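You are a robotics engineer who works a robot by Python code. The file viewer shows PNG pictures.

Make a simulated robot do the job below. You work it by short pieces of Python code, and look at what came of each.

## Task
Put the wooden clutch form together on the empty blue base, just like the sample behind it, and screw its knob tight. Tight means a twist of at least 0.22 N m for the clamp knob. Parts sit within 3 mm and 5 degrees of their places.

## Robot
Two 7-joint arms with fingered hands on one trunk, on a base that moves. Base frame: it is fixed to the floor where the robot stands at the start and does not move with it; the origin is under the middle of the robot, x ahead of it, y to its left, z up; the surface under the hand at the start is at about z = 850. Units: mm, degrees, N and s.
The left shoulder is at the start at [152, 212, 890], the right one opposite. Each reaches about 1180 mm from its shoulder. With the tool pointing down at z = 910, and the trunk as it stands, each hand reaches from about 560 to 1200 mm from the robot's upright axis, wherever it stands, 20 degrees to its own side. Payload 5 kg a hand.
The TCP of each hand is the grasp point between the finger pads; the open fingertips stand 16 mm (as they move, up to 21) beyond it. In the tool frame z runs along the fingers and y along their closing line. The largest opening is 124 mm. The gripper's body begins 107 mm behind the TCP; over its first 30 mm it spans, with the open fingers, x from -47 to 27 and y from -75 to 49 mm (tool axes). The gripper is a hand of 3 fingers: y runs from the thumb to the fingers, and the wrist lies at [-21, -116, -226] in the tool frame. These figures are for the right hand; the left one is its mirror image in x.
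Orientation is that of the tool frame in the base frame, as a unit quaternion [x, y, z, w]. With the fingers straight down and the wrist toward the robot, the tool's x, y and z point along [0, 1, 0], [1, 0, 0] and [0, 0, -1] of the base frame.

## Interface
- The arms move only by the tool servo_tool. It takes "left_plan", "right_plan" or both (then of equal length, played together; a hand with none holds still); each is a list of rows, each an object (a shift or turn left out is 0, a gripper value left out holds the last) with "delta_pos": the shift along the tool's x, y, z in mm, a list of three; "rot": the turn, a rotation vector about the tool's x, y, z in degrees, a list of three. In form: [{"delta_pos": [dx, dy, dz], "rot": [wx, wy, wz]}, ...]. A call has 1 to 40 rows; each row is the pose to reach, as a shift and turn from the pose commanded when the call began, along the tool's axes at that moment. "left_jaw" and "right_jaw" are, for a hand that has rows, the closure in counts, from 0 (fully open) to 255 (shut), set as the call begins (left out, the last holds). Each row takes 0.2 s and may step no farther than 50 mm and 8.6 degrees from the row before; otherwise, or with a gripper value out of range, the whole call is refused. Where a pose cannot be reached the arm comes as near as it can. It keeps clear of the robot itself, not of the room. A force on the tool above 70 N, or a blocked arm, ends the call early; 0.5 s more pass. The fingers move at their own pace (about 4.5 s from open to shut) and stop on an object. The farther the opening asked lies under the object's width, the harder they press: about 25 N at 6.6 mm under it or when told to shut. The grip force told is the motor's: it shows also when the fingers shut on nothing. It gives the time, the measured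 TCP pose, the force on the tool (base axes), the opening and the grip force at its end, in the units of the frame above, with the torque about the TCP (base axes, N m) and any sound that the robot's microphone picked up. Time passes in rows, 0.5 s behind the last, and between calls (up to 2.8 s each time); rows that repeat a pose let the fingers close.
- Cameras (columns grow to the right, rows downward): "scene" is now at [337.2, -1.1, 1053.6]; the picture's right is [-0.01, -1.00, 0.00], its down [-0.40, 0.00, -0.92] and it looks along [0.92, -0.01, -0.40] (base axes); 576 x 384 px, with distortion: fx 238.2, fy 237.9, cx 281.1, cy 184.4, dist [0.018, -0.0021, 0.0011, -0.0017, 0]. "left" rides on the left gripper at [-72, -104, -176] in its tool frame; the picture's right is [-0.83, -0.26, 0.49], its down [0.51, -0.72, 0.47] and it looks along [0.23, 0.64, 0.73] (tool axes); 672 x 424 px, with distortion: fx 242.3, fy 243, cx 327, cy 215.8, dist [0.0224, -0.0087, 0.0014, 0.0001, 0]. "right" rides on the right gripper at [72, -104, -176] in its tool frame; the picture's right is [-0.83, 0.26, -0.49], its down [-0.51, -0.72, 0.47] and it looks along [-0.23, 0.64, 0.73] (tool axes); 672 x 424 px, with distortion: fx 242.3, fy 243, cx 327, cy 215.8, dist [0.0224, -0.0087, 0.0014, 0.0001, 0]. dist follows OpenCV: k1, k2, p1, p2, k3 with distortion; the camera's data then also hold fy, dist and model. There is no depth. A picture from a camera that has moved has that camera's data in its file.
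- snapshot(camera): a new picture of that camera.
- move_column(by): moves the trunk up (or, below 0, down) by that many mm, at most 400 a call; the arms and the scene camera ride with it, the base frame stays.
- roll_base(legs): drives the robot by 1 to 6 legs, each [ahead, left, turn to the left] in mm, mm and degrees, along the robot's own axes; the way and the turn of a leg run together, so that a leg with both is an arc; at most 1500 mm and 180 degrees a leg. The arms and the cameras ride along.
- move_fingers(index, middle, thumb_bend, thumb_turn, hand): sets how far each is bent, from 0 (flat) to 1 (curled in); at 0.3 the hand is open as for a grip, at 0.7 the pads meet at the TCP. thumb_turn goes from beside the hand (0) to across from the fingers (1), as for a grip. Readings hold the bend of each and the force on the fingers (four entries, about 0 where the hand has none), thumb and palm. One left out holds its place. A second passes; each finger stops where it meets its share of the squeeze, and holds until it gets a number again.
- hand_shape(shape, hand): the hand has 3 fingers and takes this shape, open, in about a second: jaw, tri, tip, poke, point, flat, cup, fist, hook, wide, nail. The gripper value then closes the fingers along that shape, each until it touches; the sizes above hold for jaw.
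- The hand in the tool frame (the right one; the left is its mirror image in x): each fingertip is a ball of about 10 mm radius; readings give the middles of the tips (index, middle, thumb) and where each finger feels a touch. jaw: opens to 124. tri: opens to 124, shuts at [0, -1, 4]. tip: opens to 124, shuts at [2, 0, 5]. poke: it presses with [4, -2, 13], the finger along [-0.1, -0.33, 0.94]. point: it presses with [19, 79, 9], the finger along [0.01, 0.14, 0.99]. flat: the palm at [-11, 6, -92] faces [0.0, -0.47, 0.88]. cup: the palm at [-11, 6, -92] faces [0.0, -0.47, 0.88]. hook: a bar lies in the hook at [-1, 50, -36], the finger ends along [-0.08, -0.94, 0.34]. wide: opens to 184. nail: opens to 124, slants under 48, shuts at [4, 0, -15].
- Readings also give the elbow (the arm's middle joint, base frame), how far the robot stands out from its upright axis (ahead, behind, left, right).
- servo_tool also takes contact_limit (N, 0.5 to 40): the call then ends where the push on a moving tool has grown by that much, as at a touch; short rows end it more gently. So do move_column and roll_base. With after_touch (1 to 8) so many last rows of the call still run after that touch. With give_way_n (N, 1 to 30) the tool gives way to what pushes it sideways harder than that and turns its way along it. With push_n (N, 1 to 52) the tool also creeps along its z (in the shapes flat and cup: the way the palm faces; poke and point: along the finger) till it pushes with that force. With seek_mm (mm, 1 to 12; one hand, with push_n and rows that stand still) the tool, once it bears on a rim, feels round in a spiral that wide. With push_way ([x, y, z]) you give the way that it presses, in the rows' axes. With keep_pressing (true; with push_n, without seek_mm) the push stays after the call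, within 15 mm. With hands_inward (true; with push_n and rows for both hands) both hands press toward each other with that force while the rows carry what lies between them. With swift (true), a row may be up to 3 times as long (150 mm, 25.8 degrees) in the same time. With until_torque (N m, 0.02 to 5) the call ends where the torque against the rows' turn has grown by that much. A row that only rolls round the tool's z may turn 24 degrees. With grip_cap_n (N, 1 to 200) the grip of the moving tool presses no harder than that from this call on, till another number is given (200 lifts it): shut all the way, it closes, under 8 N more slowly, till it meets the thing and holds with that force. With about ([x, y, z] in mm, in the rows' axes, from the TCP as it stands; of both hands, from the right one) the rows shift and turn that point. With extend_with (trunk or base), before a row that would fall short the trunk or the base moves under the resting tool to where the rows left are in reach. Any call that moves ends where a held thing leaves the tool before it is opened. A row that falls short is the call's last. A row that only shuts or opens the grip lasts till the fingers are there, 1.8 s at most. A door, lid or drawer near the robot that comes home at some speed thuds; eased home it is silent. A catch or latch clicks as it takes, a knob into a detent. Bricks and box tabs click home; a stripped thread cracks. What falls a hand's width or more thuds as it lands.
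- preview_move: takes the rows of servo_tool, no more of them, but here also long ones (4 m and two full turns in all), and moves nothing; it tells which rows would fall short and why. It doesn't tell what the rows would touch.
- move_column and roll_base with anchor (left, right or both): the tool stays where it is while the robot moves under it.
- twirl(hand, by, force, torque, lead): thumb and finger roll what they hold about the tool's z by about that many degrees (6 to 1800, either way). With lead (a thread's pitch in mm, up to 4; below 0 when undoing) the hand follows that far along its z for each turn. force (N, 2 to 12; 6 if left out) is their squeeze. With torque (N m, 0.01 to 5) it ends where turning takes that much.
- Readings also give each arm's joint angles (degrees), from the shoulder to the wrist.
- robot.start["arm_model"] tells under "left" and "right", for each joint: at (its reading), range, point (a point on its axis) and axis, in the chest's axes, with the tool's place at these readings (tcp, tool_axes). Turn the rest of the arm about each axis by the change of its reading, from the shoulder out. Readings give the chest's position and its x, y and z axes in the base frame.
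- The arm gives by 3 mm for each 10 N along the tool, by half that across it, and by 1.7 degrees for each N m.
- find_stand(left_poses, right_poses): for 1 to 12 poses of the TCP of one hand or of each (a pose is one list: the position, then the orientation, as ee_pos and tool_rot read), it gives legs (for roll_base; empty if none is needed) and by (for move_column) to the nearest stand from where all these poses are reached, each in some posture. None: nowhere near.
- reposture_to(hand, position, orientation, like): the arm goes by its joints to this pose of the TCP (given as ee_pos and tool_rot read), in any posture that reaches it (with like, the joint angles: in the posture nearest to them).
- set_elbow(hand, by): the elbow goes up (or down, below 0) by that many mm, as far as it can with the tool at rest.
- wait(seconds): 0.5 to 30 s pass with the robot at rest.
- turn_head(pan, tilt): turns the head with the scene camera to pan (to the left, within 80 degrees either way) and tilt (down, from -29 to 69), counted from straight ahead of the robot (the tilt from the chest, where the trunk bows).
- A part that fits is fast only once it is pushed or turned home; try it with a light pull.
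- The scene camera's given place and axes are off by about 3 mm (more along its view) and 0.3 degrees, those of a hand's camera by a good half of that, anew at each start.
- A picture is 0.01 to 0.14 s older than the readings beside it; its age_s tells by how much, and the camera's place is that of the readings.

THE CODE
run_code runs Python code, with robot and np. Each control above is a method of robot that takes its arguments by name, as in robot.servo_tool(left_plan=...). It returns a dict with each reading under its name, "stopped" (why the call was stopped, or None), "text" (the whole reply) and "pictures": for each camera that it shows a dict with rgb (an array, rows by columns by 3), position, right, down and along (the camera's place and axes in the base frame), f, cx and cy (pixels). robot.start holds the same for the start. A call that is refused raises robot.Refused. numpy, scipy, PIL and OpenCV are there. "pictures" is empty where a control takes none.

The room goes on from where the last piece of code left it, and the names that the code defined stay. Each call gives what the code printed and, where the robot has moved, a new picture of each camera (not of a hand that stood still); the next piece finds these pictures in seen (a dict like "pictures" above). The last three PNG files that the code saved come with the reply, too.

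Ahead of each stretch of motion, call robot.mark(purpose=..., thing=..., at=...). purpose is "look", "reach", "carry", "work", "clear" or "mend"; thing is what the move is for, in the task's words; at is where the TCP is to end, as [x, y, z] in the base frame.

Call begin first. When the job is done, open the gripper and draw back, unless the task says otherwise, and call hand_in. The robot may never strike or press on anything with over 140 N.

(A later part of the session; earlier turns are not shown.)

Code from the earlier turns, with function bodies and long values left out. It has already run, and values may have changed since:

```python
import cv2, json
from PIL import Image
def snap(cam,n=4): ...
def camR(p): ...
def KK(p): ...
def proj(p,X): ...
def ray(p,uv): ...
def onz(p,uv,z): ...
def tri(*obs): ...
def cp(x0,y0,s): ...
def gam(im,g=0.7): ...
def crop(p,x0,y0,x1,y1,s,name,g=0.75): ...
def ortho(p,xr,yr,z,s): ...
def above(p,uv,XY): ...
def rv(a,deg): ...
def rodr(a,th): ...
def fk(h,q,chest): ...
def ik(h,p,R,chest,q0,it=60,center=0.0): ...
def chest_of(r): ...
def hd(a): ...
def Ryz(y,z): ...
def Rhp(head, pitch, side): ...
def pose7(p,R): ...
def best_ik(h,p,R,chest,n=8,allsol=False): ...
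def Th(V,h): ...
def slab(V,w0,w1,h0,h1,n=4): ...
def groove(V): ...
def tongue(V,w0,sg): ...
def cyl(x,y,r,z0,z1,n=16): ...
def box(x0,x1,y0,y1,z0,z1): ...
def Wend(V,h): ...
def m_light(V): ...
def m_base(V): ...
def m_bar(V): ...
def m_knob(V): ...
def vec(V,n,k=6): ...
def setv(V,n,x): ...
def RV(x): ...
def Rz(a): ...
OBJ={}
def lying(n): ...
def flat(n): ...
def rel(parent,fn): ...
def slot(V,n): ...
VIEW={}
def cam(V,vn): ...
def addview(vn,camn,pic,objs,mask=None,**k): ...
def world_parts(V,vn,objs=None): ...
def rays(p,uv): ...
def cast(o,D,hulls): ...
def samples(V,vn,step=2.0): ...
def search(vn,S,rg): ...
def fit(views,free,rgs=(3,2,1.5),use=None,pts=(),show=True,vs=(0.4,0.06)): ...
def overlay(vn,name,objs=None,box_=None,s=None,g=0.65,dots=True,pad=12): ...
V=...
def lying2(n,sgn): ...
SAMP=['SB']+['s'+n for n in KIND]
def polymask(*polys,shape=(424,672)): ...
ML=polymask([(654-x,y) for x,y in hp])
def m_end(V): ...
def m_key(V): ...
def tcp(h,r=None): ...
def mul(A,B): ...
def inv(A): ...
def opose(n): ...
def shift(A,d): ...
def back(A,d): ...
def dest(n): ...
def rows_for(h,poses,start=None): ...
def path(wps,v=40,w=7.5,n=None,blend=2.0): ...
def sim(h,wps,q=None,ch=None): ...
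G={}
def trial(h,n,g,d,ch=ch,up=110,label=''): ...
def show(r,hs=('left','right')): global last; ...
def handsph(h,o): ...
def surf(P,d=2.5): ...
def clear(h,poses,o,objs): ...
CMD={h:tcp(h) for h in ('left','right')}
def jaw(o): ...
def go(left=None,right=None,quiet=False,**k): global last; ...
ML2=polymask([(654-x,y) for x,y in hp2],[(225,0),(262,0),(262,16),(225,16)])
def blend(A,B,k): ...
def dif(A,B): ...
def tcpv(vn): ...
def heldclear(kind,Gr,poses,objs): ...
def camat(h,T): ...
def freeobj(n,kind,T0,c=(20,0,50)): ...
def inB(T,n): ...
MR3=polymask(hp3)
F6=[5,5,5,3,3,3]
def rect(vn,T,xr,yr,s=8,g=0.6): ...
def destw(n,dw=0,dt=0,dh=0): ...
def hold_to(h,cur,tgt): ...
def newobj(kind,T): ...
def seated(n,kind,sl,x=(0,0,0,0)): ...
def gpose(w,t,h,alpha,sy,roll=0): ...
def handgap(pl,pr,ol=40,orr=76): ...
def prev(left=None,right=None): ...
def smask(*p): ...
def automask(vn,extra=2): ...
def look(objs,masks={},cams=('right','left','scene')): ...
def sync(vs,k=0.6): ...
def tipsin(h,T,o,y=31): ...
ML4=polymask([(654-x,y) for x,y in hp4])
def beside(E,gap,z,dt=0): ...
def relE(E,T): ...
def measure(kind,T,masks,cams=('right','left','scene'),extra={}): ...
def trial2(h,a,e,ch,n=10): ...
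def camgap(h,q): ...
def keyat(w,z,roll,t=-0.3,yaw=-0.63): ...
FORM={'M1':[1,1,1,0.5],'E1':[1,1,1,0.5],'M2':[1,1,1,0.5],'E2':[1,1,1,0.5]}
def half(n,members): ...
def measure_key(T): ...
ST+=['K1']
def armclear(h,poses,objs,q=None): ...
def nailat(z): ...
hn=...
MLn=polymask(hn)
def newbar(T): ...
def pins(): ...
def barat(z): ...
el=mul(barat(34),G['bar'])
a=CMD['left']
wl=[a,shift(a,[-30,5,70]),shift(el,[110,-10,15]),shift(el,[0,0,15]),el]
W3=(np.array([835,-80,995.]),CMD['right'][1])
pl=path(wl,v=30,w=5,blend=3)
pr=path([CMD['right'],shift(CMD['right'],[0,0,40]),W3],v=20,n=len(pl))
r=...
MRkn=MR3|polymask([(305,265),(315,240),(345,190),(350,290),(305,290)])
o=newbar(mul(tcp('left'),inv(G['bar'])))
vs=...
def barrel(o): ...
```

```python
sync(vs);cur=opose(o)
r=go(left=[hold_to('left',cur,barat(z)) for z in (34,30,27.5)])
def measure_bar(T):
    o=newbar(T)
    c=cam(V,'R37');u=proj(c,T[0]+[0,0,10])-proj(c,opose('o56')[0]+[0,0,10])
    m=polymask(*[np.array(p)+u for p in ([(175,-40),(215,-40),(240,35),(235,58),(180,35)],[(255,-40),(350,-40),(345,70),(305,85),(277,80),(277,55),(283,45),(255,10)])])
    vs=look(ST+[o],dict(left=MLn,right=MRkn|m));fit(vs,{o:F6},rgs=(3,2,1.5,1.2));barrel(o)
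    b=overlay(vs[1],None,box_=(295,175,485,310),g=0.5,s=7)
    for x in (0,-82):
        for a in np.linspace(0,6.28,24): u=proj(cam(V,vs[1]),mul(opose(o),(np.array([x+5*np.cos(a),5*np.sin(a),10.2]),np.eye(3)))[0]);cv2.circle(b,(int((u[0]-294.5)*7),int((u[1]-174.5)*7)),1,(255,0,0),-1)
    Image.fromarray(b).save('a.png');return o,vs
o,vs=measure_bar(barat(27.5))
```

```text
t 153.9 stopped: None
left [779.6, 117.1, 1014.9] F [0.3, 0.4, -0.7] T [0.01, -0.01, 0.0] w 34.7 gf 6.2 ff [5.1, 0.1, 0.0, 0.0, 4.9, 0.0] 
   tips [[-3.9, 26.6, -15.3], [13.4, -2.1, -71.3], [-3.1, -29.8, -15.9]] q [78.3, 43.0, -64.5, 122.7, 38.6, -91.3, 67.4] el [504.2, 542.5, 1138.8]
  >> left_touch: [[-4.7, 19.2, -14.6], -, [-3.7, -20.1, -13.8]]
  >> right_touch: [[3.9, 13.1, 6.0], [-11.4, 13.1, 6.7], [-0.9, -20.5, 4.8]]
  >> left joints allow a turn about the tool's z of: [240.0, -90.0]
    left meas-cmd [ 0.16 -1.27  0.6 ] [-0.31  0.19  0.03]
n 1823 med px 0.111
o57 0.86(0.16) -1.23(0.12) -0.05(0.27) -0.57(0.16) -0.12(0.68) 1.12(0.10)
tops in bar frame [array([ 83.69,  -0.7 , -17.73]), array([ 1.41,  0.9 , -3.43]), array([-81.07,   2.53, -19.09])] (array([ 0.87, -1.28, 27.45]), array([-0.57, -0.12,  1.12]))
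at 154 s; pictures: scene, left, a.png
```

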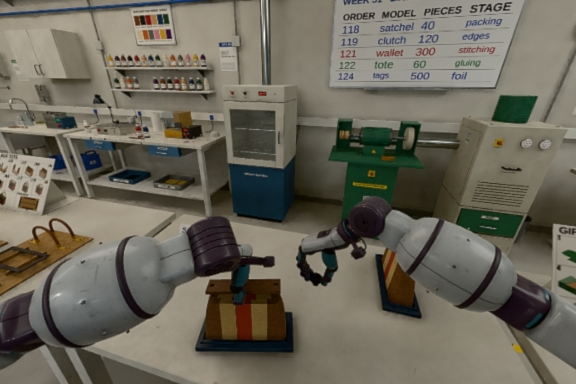

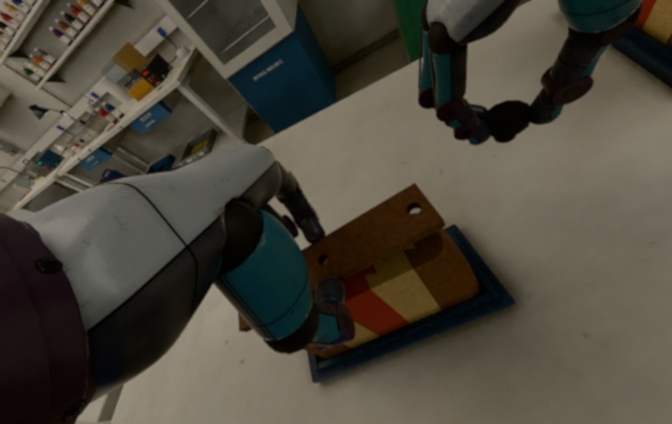

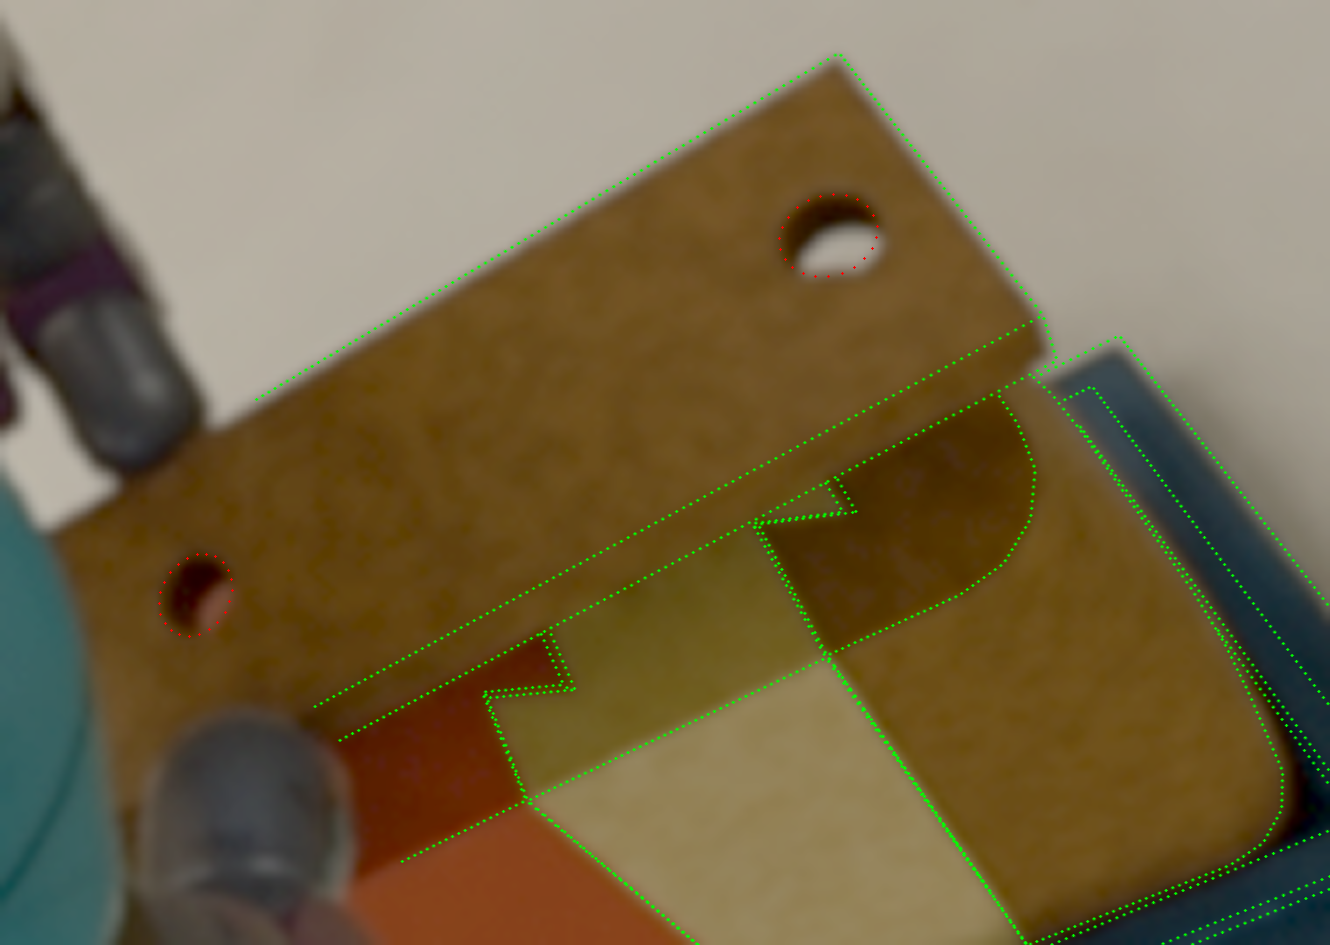

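```python
cur=opose(o)
pl=[hold_to('left',cur,barat(z)) for z in (27,26,25,24,23,21.5,19.5,17,14.5,12.5)]
r=go(left=pl,contact_limit=2.5)
o,vs=measure_bar(mul(mul(CMD['left'],inv(pl[-1])),barat(12.5)))
```

```text
t 156.3 stopped: None
left [780.3, 120.2, 998.5] F [-0.8, 0.1, -0.5] T [0.02, 0.01, 0.0] w 34.6 gf 6.6 ff [5.1, 0.0, 0.0, 0.0, 5.5, 0.1] 
   tips [[-3.9, 26.6, -15.3], [13.4, -2.1, -71.3], [-3.1, -29.8, -15.9]] q [77.1, 43.2, -65.2, 122.2, 37.3, -89.6, 66.3] el [499.8, 543.8, 1137.1]
  >> left_touch: [[-3.6, 20.8, -13.8], -, [-4.3, -19.6, -14.4]]
  >> right_touch: [[3.9, 12.8, 6.4], [-12.3, 13.2, 5.9], [-1.0, -19.7, 5.5]]
  >> left joints allow a turn about the tool's z of: [240.0, -100.0]
    left meas-cmd [ 1.64  0.5  -0.9 ] [-0.39  0.07  0.18]
n 1752 med px 0.115
o58 1.35(0.16) 0.06(0.12) -2.16(0.26) -0.30(0.16) 0.44(0.69) 0.14(0.10)
tops in bar frame [array([82.19,  1.08, -1.01]), array([-0.04,  1.43, 13.65]), array([-82.61,   1.5 ,  -1.65])] (array([ 1.32,  0.03, 10.34]), array([-0.3 ,  0.44,  0.14]))
at 156 s; pictures: scene, left, a.png
```

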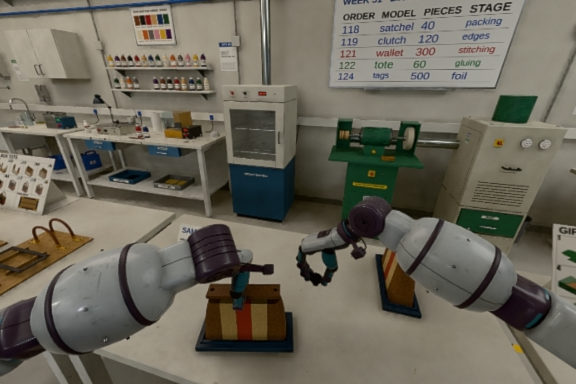

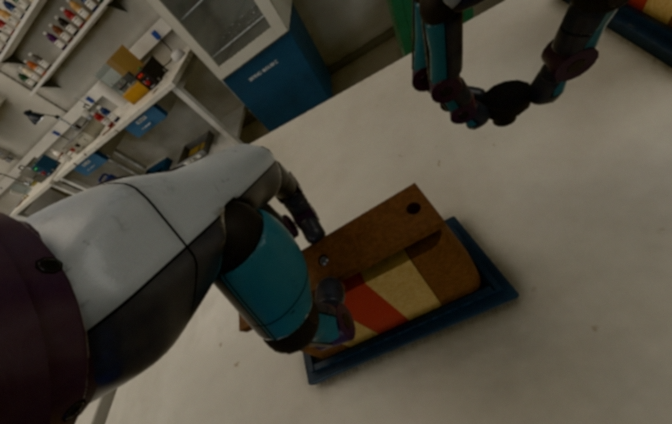

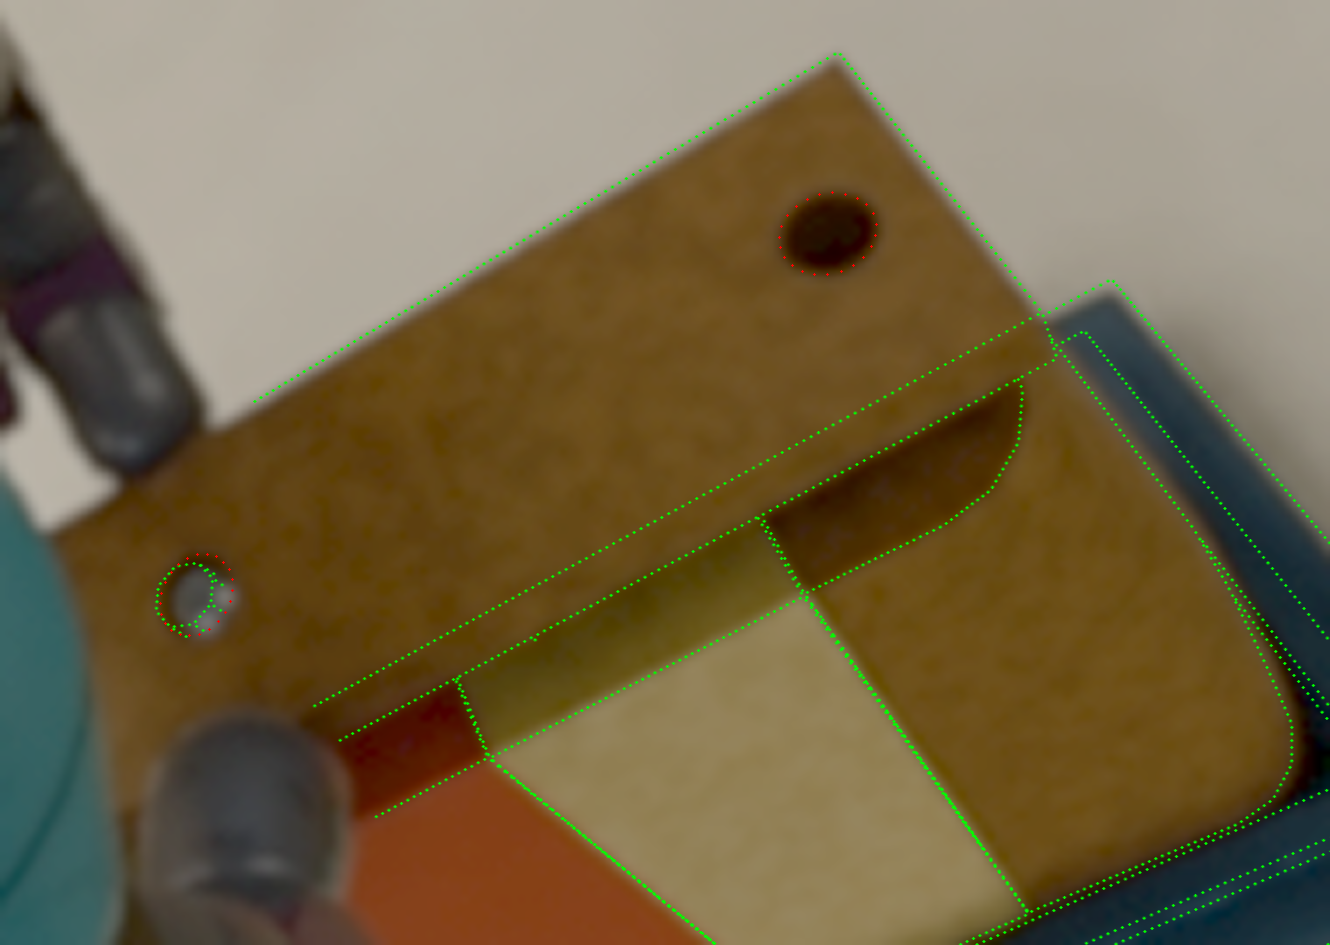

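```python
cur=opose(o)
pl=[hold_to('left',cur,shift(barat(z),[0.2,0,0])) for z in (10.3,9.8,9,8,6.5,4.5,2.5,1,0,-1,-1.5)]
r=go(left=pl,contact_limit=2.5)
o,vs=measure_bar(barat(1))
overlay(vs[0],'b.png',[o,'B'],g=0.5);overlay(vs[2],'c.png',[o,'B'],dots=False);
```

```text
t 158.8 stopped: None
left [778.9, 118.5, 986.6] F [0.3, -0.5, 1.0] T [-0.01, 0.01, 0.01] w 34.7 gf 5.5 ff [6.1, 0.0, 0.0, 0.1, 5.5, 0.0] 
   tips [[-3.9, 26.6, -15.3], [13.4, -2.1, -71.3], [-3.1, -29.8, -15.9]] q [76.2, 43.2, -65.8, 122.3, 35.5, -89.2, 66.5] el [501.4, 542.1, 1130.0]
  >> left_touch: [[-5.1, 19.5, -14.4], -, [-4.3, -19.4, -14.7]]
  >> right_touch: [[4.1, 13.4, 6.0], [-11.8, 12.8, 6.7], [-0.7, -19.5, 5.2]]
  >> left joints allow a turn about the tool's z of: [240.0, -100.0]
    left meas-cmd [ 1.33 -1.18 -0.98] [-0.22  0.02  0.32]
n 1534 med px 0.108
o59 -0.01(0.17) 0.44(0.13) -1.41(0.26) 0.03(0.17) -0.17(0.89) 0.33(0.12)
tops in bar frame [array([81.81, -0.51,  9.26]), array([-0.33, -0.07, 24.41]), array([-82.99,   0.42,   9.61])] (array([ 0.01,  0.44, -0.41]), array([ 0.03, -0.17,  0.33]))
b.png R40 (158, 63, 286, 270) 4
c.png S40 (182, 274, 304, 364) 11
at 159 s; pictures: scene, left, a.png, b.png, c.png
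```

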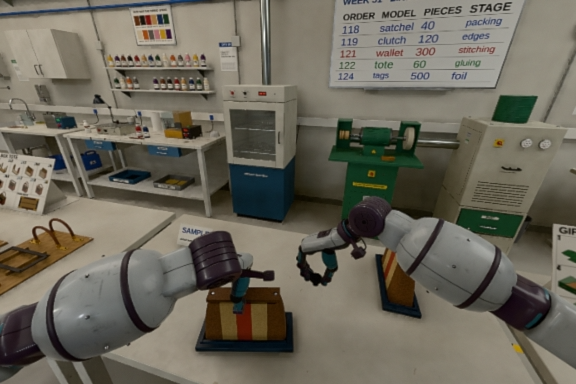

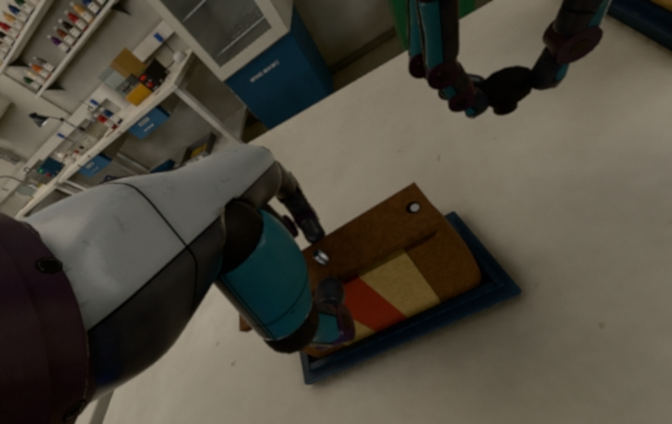

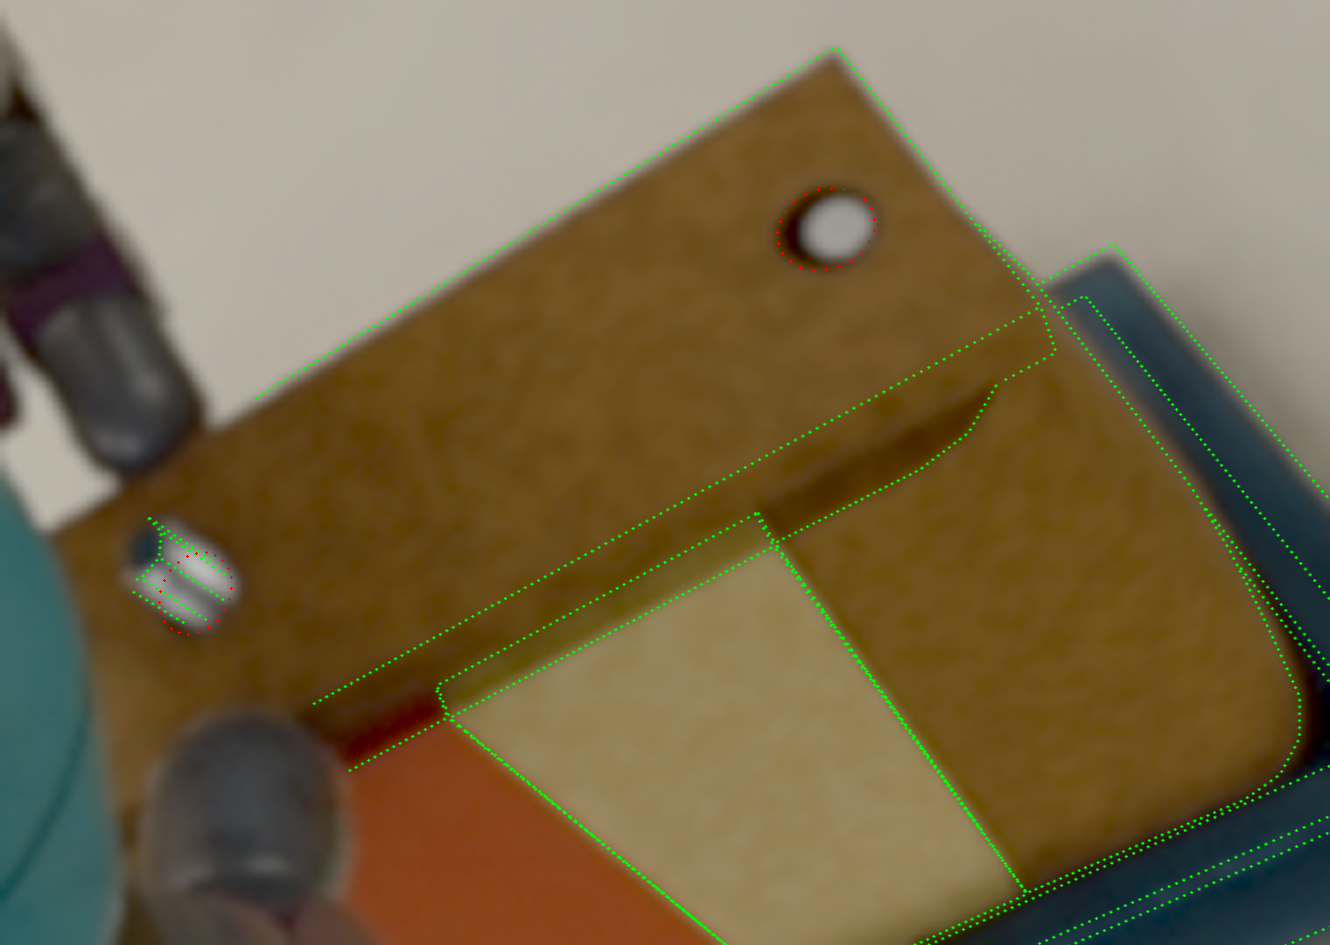

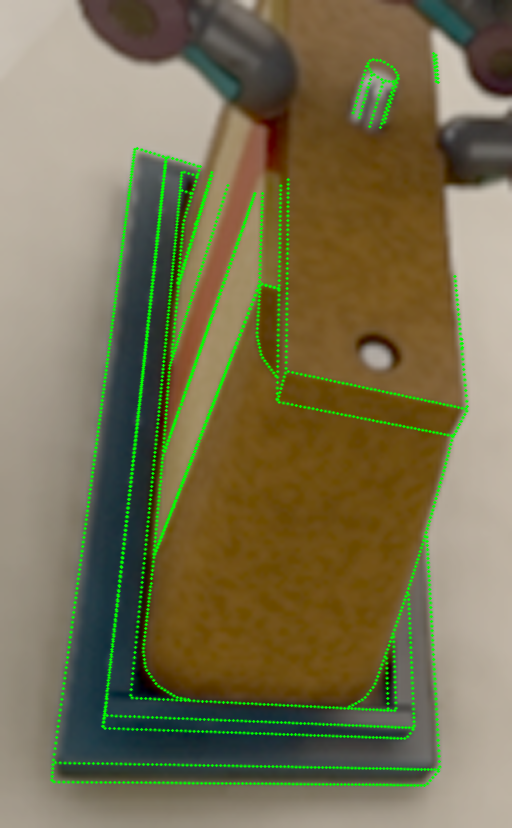

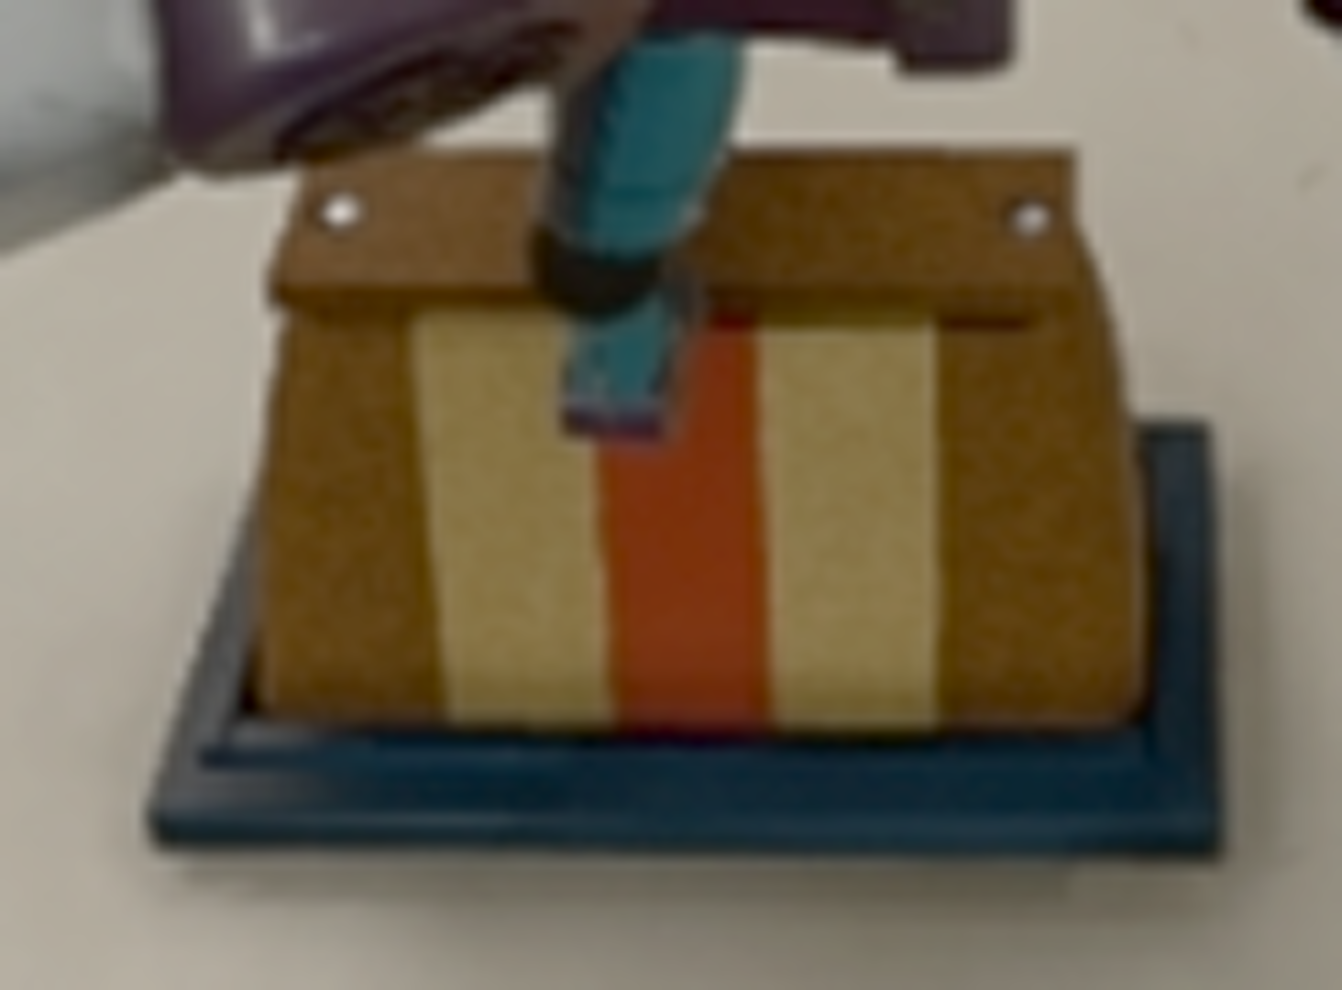

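```python
sync(vs);BAR=o;ST.append(BAR);V['hs']=23
a=CMD['left']
robot.mark(purpose='clear',thing='top bar of the clutch form',at=list(map(float,a[0]+[0,60,55])))
r=go(left=[a]*3+path([a,shift(a,[0,0,25]),shift(a,[0,60,55])],v=25),left_jaw=jaw(47),grip_cap_n=200)
r=robot.hand_shape(shape='jaw',hand='left');last=r
Rh=Rhp(V['B.2']+180,22,1);c=mul(opose('E1'),(np.array([13,0,68.]),np.eye(3)))[0]
gh=(c-Rh@[1.5,-2.2,4.5],Rh);preh=back(gh,70)
a=CMD['left']
wl=[a,(np.array([782,275,1020.]),blend(a,gh,0.7)[1]),preh,gh]
sim('left',wl)
pl=path(wl,v=28,w=6.5)
def knobat(z,yaw=0): return (pins()[1]+[0,0,V['hs']+z],Rz(yaw))
ek=mul(knobat(8,20),G['knob'])
wr=[CMD['right'],shift(ek,[30,-130,25]),shift(ek,[0,0,20]),ek]
pr=path(wr,v=25,n=len(pl))
print(len(pl),len(pr),clear('left',pl,100,list(FORM)+[BAR,'B']),heldclear('knob',G['knob'],pr,[BAR,'K1']),clear('right',pr,26,[BAR,'K1']),handgap(pl,pr,100,26))
prev(pl,pr)
for yaw in (20,45,70):
    e_=mul(knobat(0,yaw),G['knob']);prev(right=[ek,e_]+[mul(knobat(0,yaw-d),G['knob']) for d in (60,120,160,200,240)])
```

```text
t 161.9 stopped: None
left [781.0, 180.2, 1043.4] F [0.0, 0.0, -0.3] T [0.0, 0.0, -0.01] w 48.0 gf 0.1 ff [0.1, 0.0, 0.0, 0.1, 0.0, 0.0] 
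   tips [[-2.7, 33.3, -15.2], [13.2, -4.6, -56.4], [-3.1, -34.7, -15.8]] q [79.7, 50.5, -62.0, 124.5, 43.4, -88.2, 62.6] el [474.1, 590.5, 1169.7]
  >> right_touch: [[3.7, 12.9, 5.8], [-12.0, 12.9, 5.7], [-0.8, -19.2, 5.0]]
  >> left joints allow a turn about the tool's z of: [230.0, -100.0]
    left meas-cmd [2.58 0.74 1.15] [-0.15 -0.14  0.05]
1 err 0.0 margin 19 [ 59.  74. -53. 114.  91. -29.  41.] elbow [ 299.  692. 1209.] wrist [ 672.  459. 1157.]
2 err 0.0 margin 33 [ 35.  62. -32. 104. 122. -27.   9.] elbow [ 274.  652. 1089.] wrist [ 676.  477. 1027.]
3 err 0.0 margin 38 [ 35.  55. -34. 106. 107. -25.  19.] elbow [ 287.  622. 1047.] wrist [ 674.  412. 1001.]
16 16 {'M1': (20.4, 15, [-0.0, -60.0, 6.0]), 'E1': (8.8, 15, [-0.0, -47.0, -29.0]), 'K1': (47.6, 15, [-9.0, 60.0, 7.0]), 'o59': (31.6, 15, [-0.0, -38.0, -57.0]), 'B': (38.6, 15, [16.0, 60.0, 7.0])} {'o59': (np.float64(21.1), 15), 'K1': (np.float64(8.0), 15), 'z': [973, 983, 996, 1010, 1023, 1036, 1044, 1045, 1045, 1044, 1043, 1043, 1042, 1035, 1026, 1021]} {'o59': (30.3, 15, [-16.0, 23.0, 7.0]), 'K1': (23.5, 15, [0.0, -23.0, 6.0])} [182, 181, 181, 183, 187, 192, 194, 191, 184, 173, 163, 151, 133, 114, 102, 97]
every row is in reach
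right hand would fall short: row 4, 5, 6, 7 (row 4: the arm would meet the other arm; short by 2.0 mm and 60.0 degrees; another posture of the arm reaches the last pose; with extend_with the robot looks for a place from which the rows are in reach)
right fingertips at the last pose, as now bent (base frame): [[764.0, 99.0, 1035.0], [756.0, 121.0, 1035.0], [805.0, 122.0, 1036.0]]
right hand would fall short: row 4, 5, 6, 7 (row 4: the arm would meet the other arm; short by 2.0 mm and 35.0 degrees; another posture of the arm reaches the last pose; with extend_with the robot looks for a place from which the rows are in reach)
right fingertips at the last pose, as now bent (base frame): [[773.0, 94.0, 1035.0], [756.0, 111.0, 1035.0], [800.0, 132.0, 1036.0]]
right hand would fall short: row 4, 5, 6, 7 (row 4: the arm would meet the other arm; short by 1.0 mm and 10.0 degrees; another posture of the arm reaches the last pose; with extend_with the robot looks for a place from which the rows are in reach)
right fingertips at the last pose, as now bent (base frame): [[782.0, 93.0, 1035.0], [760.0, 101.0, 1035.0], [790.0, 139.0, 1036.0]]
at 163 s; pictures: scene, left
```

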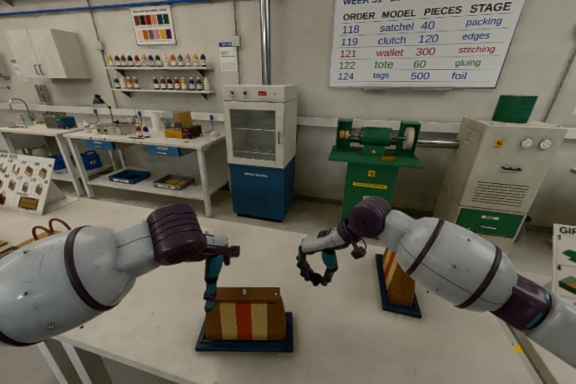

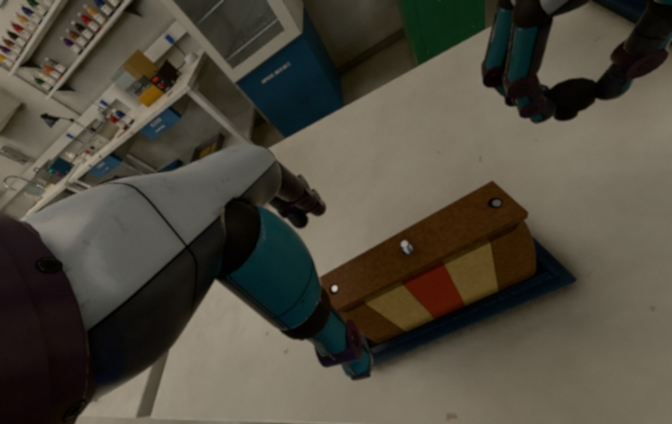

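```python
vs=look(ST,dict(left=ML,right=MRkn));fit(vs,{**{n:[1,1,1,0.3] for n in FORM},BAR:[1,1,0.5,0.2,0.2,1]},rgs=(2,1.5,1.2));sync(vs,0.8)
c=mul(opose('E1'),(np.array([13,0,68.]),np.eye(3)))[0];gh=(c-Rh@[1.5,-2.2,4.5],Rh);preh=back(gh,70)
a=CMD['left'];wl=[a,(np.array([782,275,1020.]),blend(a,gh,0.7)[1]),preh,gh];pl=path(wl,v=28,w=6.5)
ek=mul(knobat(9,45),G['knob'])
wr=[CMD['right'],(ek[0]+[30,-130,25],blend(CMD['right'],ek,0.45)[1]),shift(ek,[0,0,20]),ek];pr=path(wr,v=25,n=len(pl))
print(len(pl),len(pr),min(handgap(pl,pr,100,26)))
if prev(pl,pr):
    robot.mark(purpose='carry',thing='clamp knob',at=list(map(float,ek[0]-[0,0,12])))
    r=go(pl,pr,left_jaw=jaw(96))
```

```text
n 1877 med px 0.078
M1 0.62(0.27) -0.33(0.15) -0.12(0.22) 0.53(0.25); E1 0.53(0.50) -0.10(0.33) -0.16(0.65) 0.68(0.28); M2 0.35(0.18) -0.06(0.13) 0.04(0.20) 0.56(0.23); E2 -0.39(0.20) -0.04(0.15) -0.47(0.45) 1.05(0.26); K1 0.32(0.23) -0.21(0.12) -0.25(0.22) 0.79(0.26); o59 0.28(0.15) 0.64(0.18) -1.63(0.19) 0.03(0.10) -0.18(0.18) 0.30(0.08)
16 16 101
every row is in reach
t 166.7 stopped: None
left [782.7, 192.2, 937.1] F [0.1, 0.8, -0.1] T [-0.02, -0.01, 0.0] w 96.7 gf 0.1 ff [0.1, 0.0, 0.0, 0.1, 0.1, 0.0] 
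   tips [[-7.1, 56.7, 4.9], [15.7, 58.3, 5.7], [0.0, -58.7, 4.0]] q [42.7, 60.1, -45.5, 105.8, 119.1, -18.6, 11.6] el [305.0, 638.9, 1088.0]
right [778.4, 113.0, 1048.4] F [0.5, 0.6, 0.0] T [0.01, -0.02, -0.06] w 21.5 gf 17.8 ff [11.9, 5.5, 0.1, 0.0, 16.8, 0.0] 
   tips [[8.1, 18.9, 5.5], [-16.3, 19.0, 5.4], [-1.5, -27.1, 4.2]] q [84.3, 23.2, -60.5, 93.8, 92.4, -81.7, -41.7] el [594.6, -344.5, 1143.7]
  >> right_touch: [[4.0, 13.4, 5.9], [-12.2, 11.8, 5.6], [-0.6, -19.7, 4.4]]
  >> left joints allow a turn about the tool's z of: [180.0, 0.0]
  >> right joints allow a turn about the tool's z of: [190.0, -140.0]
    left meas-cmd [-1.1   1.    0.74] [ 0.01 -0.3  -0.3 ]
    right meas-cmd [ 1.21 -1.33 -0.58] [-0.16 -0.03 -0.17]
at 167 s; pictures: scene, right, left
```

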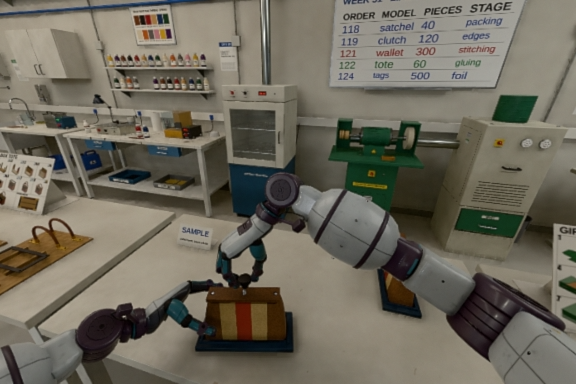

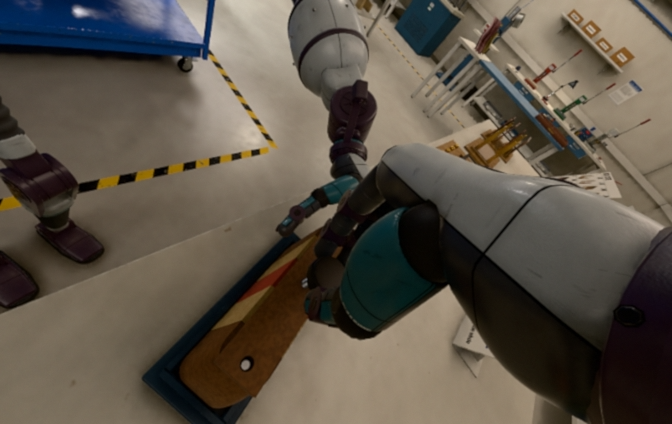

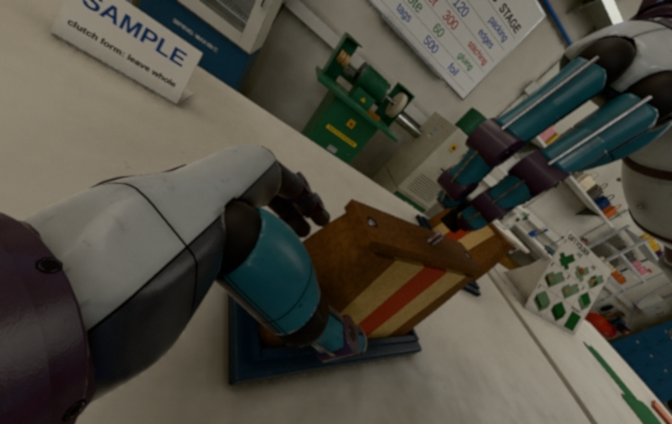

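```python
def newknob(T):
    n='o%d'%len(OBJ);freeobj(n,'knob',T,(0,0,21.5));return n
STn=[x for x in ST if x not in SAMP]
o=newknob(mul(tcp('right'),inv(G['knob'])))
vs=look(ST+[o],dict(left=ML|ML2,right=MR3))
fit(vs,{},rgs=(3,2,1.5),use=ST,show=2);sync(vs,0.7)
print(tipsin('left',CMD['left'],opose('E1'),38))
def knobviews(o,vs,dots=True):
    ims=[]
    for vn,hw in zip(vs,(40,40,20)):
        m=VIEW[vn]['mask'];VIEW[vn]['mask']=None;u=proj(cam(V,vn),opose(o)[0]+[0,0,10]).astype(int)
        ims.append(np.vstack([overlay(vn,None,box_=(u[0]-hw,u[1]-hw,u[0]+hw,u[1]+hw),g=0.45,s=280//hw,dots=d) for d in (False,True)]));VIEW[vn]['mask']=m
    Image.fromarray(np.hstack(ims)).save('a.png')
knobviews(o,vs)
```

```text
n 1649 med px 0.096
v_R42 0.18(0.31) 0.91(0.33) 0.51(0.38) 0.00(0.06) 0.01(0.06) -0.06(0.04); v_L42 -0.92(0.15) -0.36(0.14) -0.55(0.21) -0.02(0.04) 0.03(0.03) 0.06(0.04); v_S42 0.17(0.61) -0.04(0.61) 0.11(0.58) -0.02(0.05) -0.03(0.05) -0.06(0.05)
[[  9.56 -39.81  78.  ]
 [ 18.54 -39.88  55.85]
 [ 14.06  36.16  70.52]]
at 167 s; pictures: a.png
```

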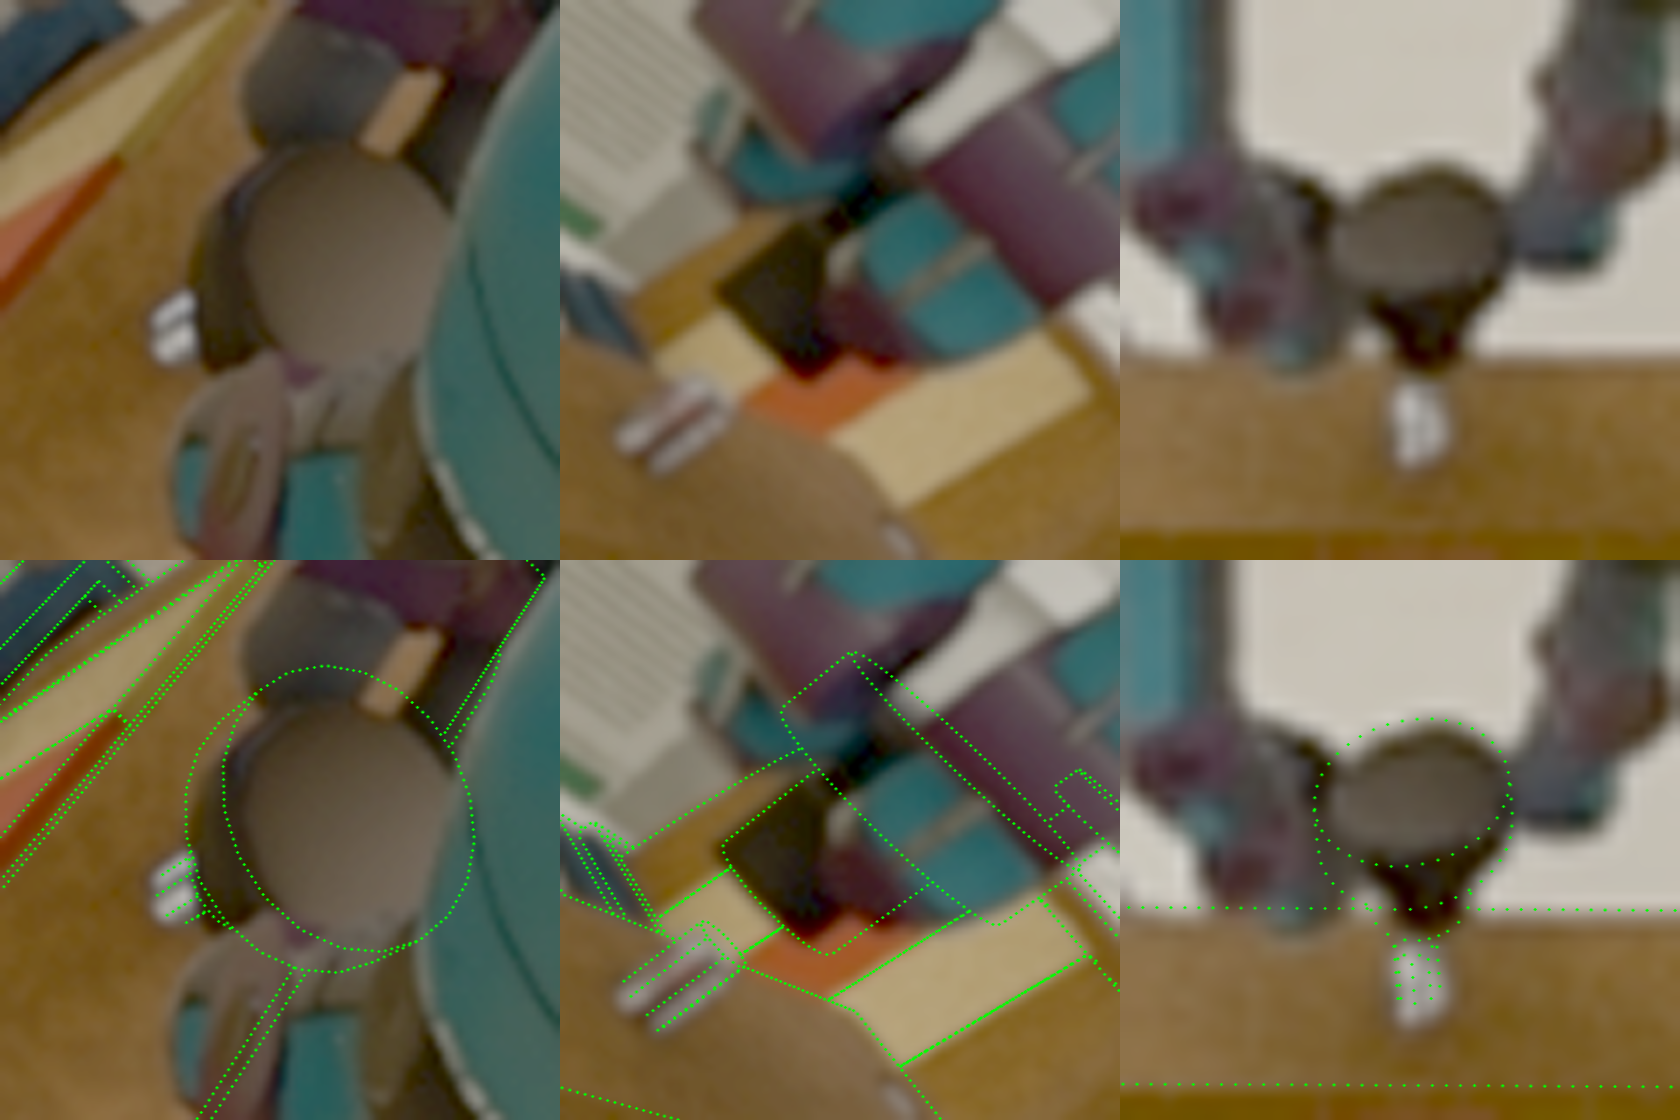

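```python
robot.mark(purpose='reach',thing='clutch form (to steady it)',at=list(map(float,CMD['left'][0])))
r=go(left=[CMD['left']]*9,left_jaw=255,grip_cap_n=15)
vs=look(ST+[o],dict(left=ML4|ML2,right=MR3))
fit(vs,{**{n:[1,1,1,0.3] for n in FORM},BAR:[1,1,0.5,0.2,0.2,1]},rgs=(2,1.5,1.2),use=ST)
ims=[]
for vn in ('L41','S41','R41'):
    T=mul(VIEW[vn]['tcps']['right'],inv(G['knob']));u=proj(cam(V,vn),T[0]+[0,0,12]).astype(int);hw=20 if vn[0]=='S' else 40
    ims.append(overlay(vn,None,box_=(u[0]-hw,u[1]-hw,u[0]+hw,u[1]+hw),g=0.45,s=280//hw,dots=False));print(vn,u-hw)
Image.fromarray(np.hstack(ims)).save('b.png')
knobviews(o,vs);print([proj(cam(V,vn),opose(o)[0]+[0,0,10]).astype(int)-hw for vn,hw in zip(vs,(40,40,20))])
```

```text
t 170.5 stopped: None
left [782.7, 192.4, 936.7] F [1.9, -0.2, 0.1] T [0.04, 0.01, -0.01] w 51.0 gf 14.9 ff [9.5, 5.9, 0.1, 0.0, 15.0, 0.0] 
   tips [[-9.0, 33.2, 4.6], [15.1, 34.8, 5.0], [-0.1, -39.2, 4.2]] q [42.6, 60.1, -45.5, 105.8, 119.1, -18.6, 11.5] el [305.0, 638.9, 1088.0]
  >> left_mean force: [0.37, -0.25, 0.06]
  >> left_touch: [[-7.4, 26.0, 4.7], [16.3, 27.1, 5.1], [-0.4, -31.8, 4.3]]
  >> right_mean force: [-0.05, -0.07, -0.32]
  >> right_touch: [[5.5, 13.3, 6.4], [-12.1, 12.0, 5.7], [-1.7, -20.2, 4.9]]
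  >> left joints allow a turn about the tool's z of: [180.0, 0.0]
    left meas-cmd [-0.77  0.36 -0.38] [ 0.02 -0.07 -0.14]
n 1680 med px 0.078
M1 0.69(0.29) -0.43(0.15) 0.01(0.38) 0.52(0.22); E1 0.69(0.44) 0.06(0.25) -0.04(0.81) 0.66(0.27); M2 0.62(0.25) -0.24(0.13) 0.01(0.17) 0.63(0.22); E2 -0.04(0.15) -0.39(0.12) -0.67(0.21) 1.04(0.27); K1 0.40(0.25) -0.36(0.12) -0.45(0.18) 0.76(0.25); o59 0.30(0.22) 0.53(0.25) -1.60(0.22) 0.05(0.10) -0.20(0.19) 0.42(0.14)
L41 [527  64]
S41 [295 260]
R41 [281 236]
[array([280, 236]), array([419, 178]), array([223, 262])]
at 171 s; pictures: scene, left, b.png, a.png
```

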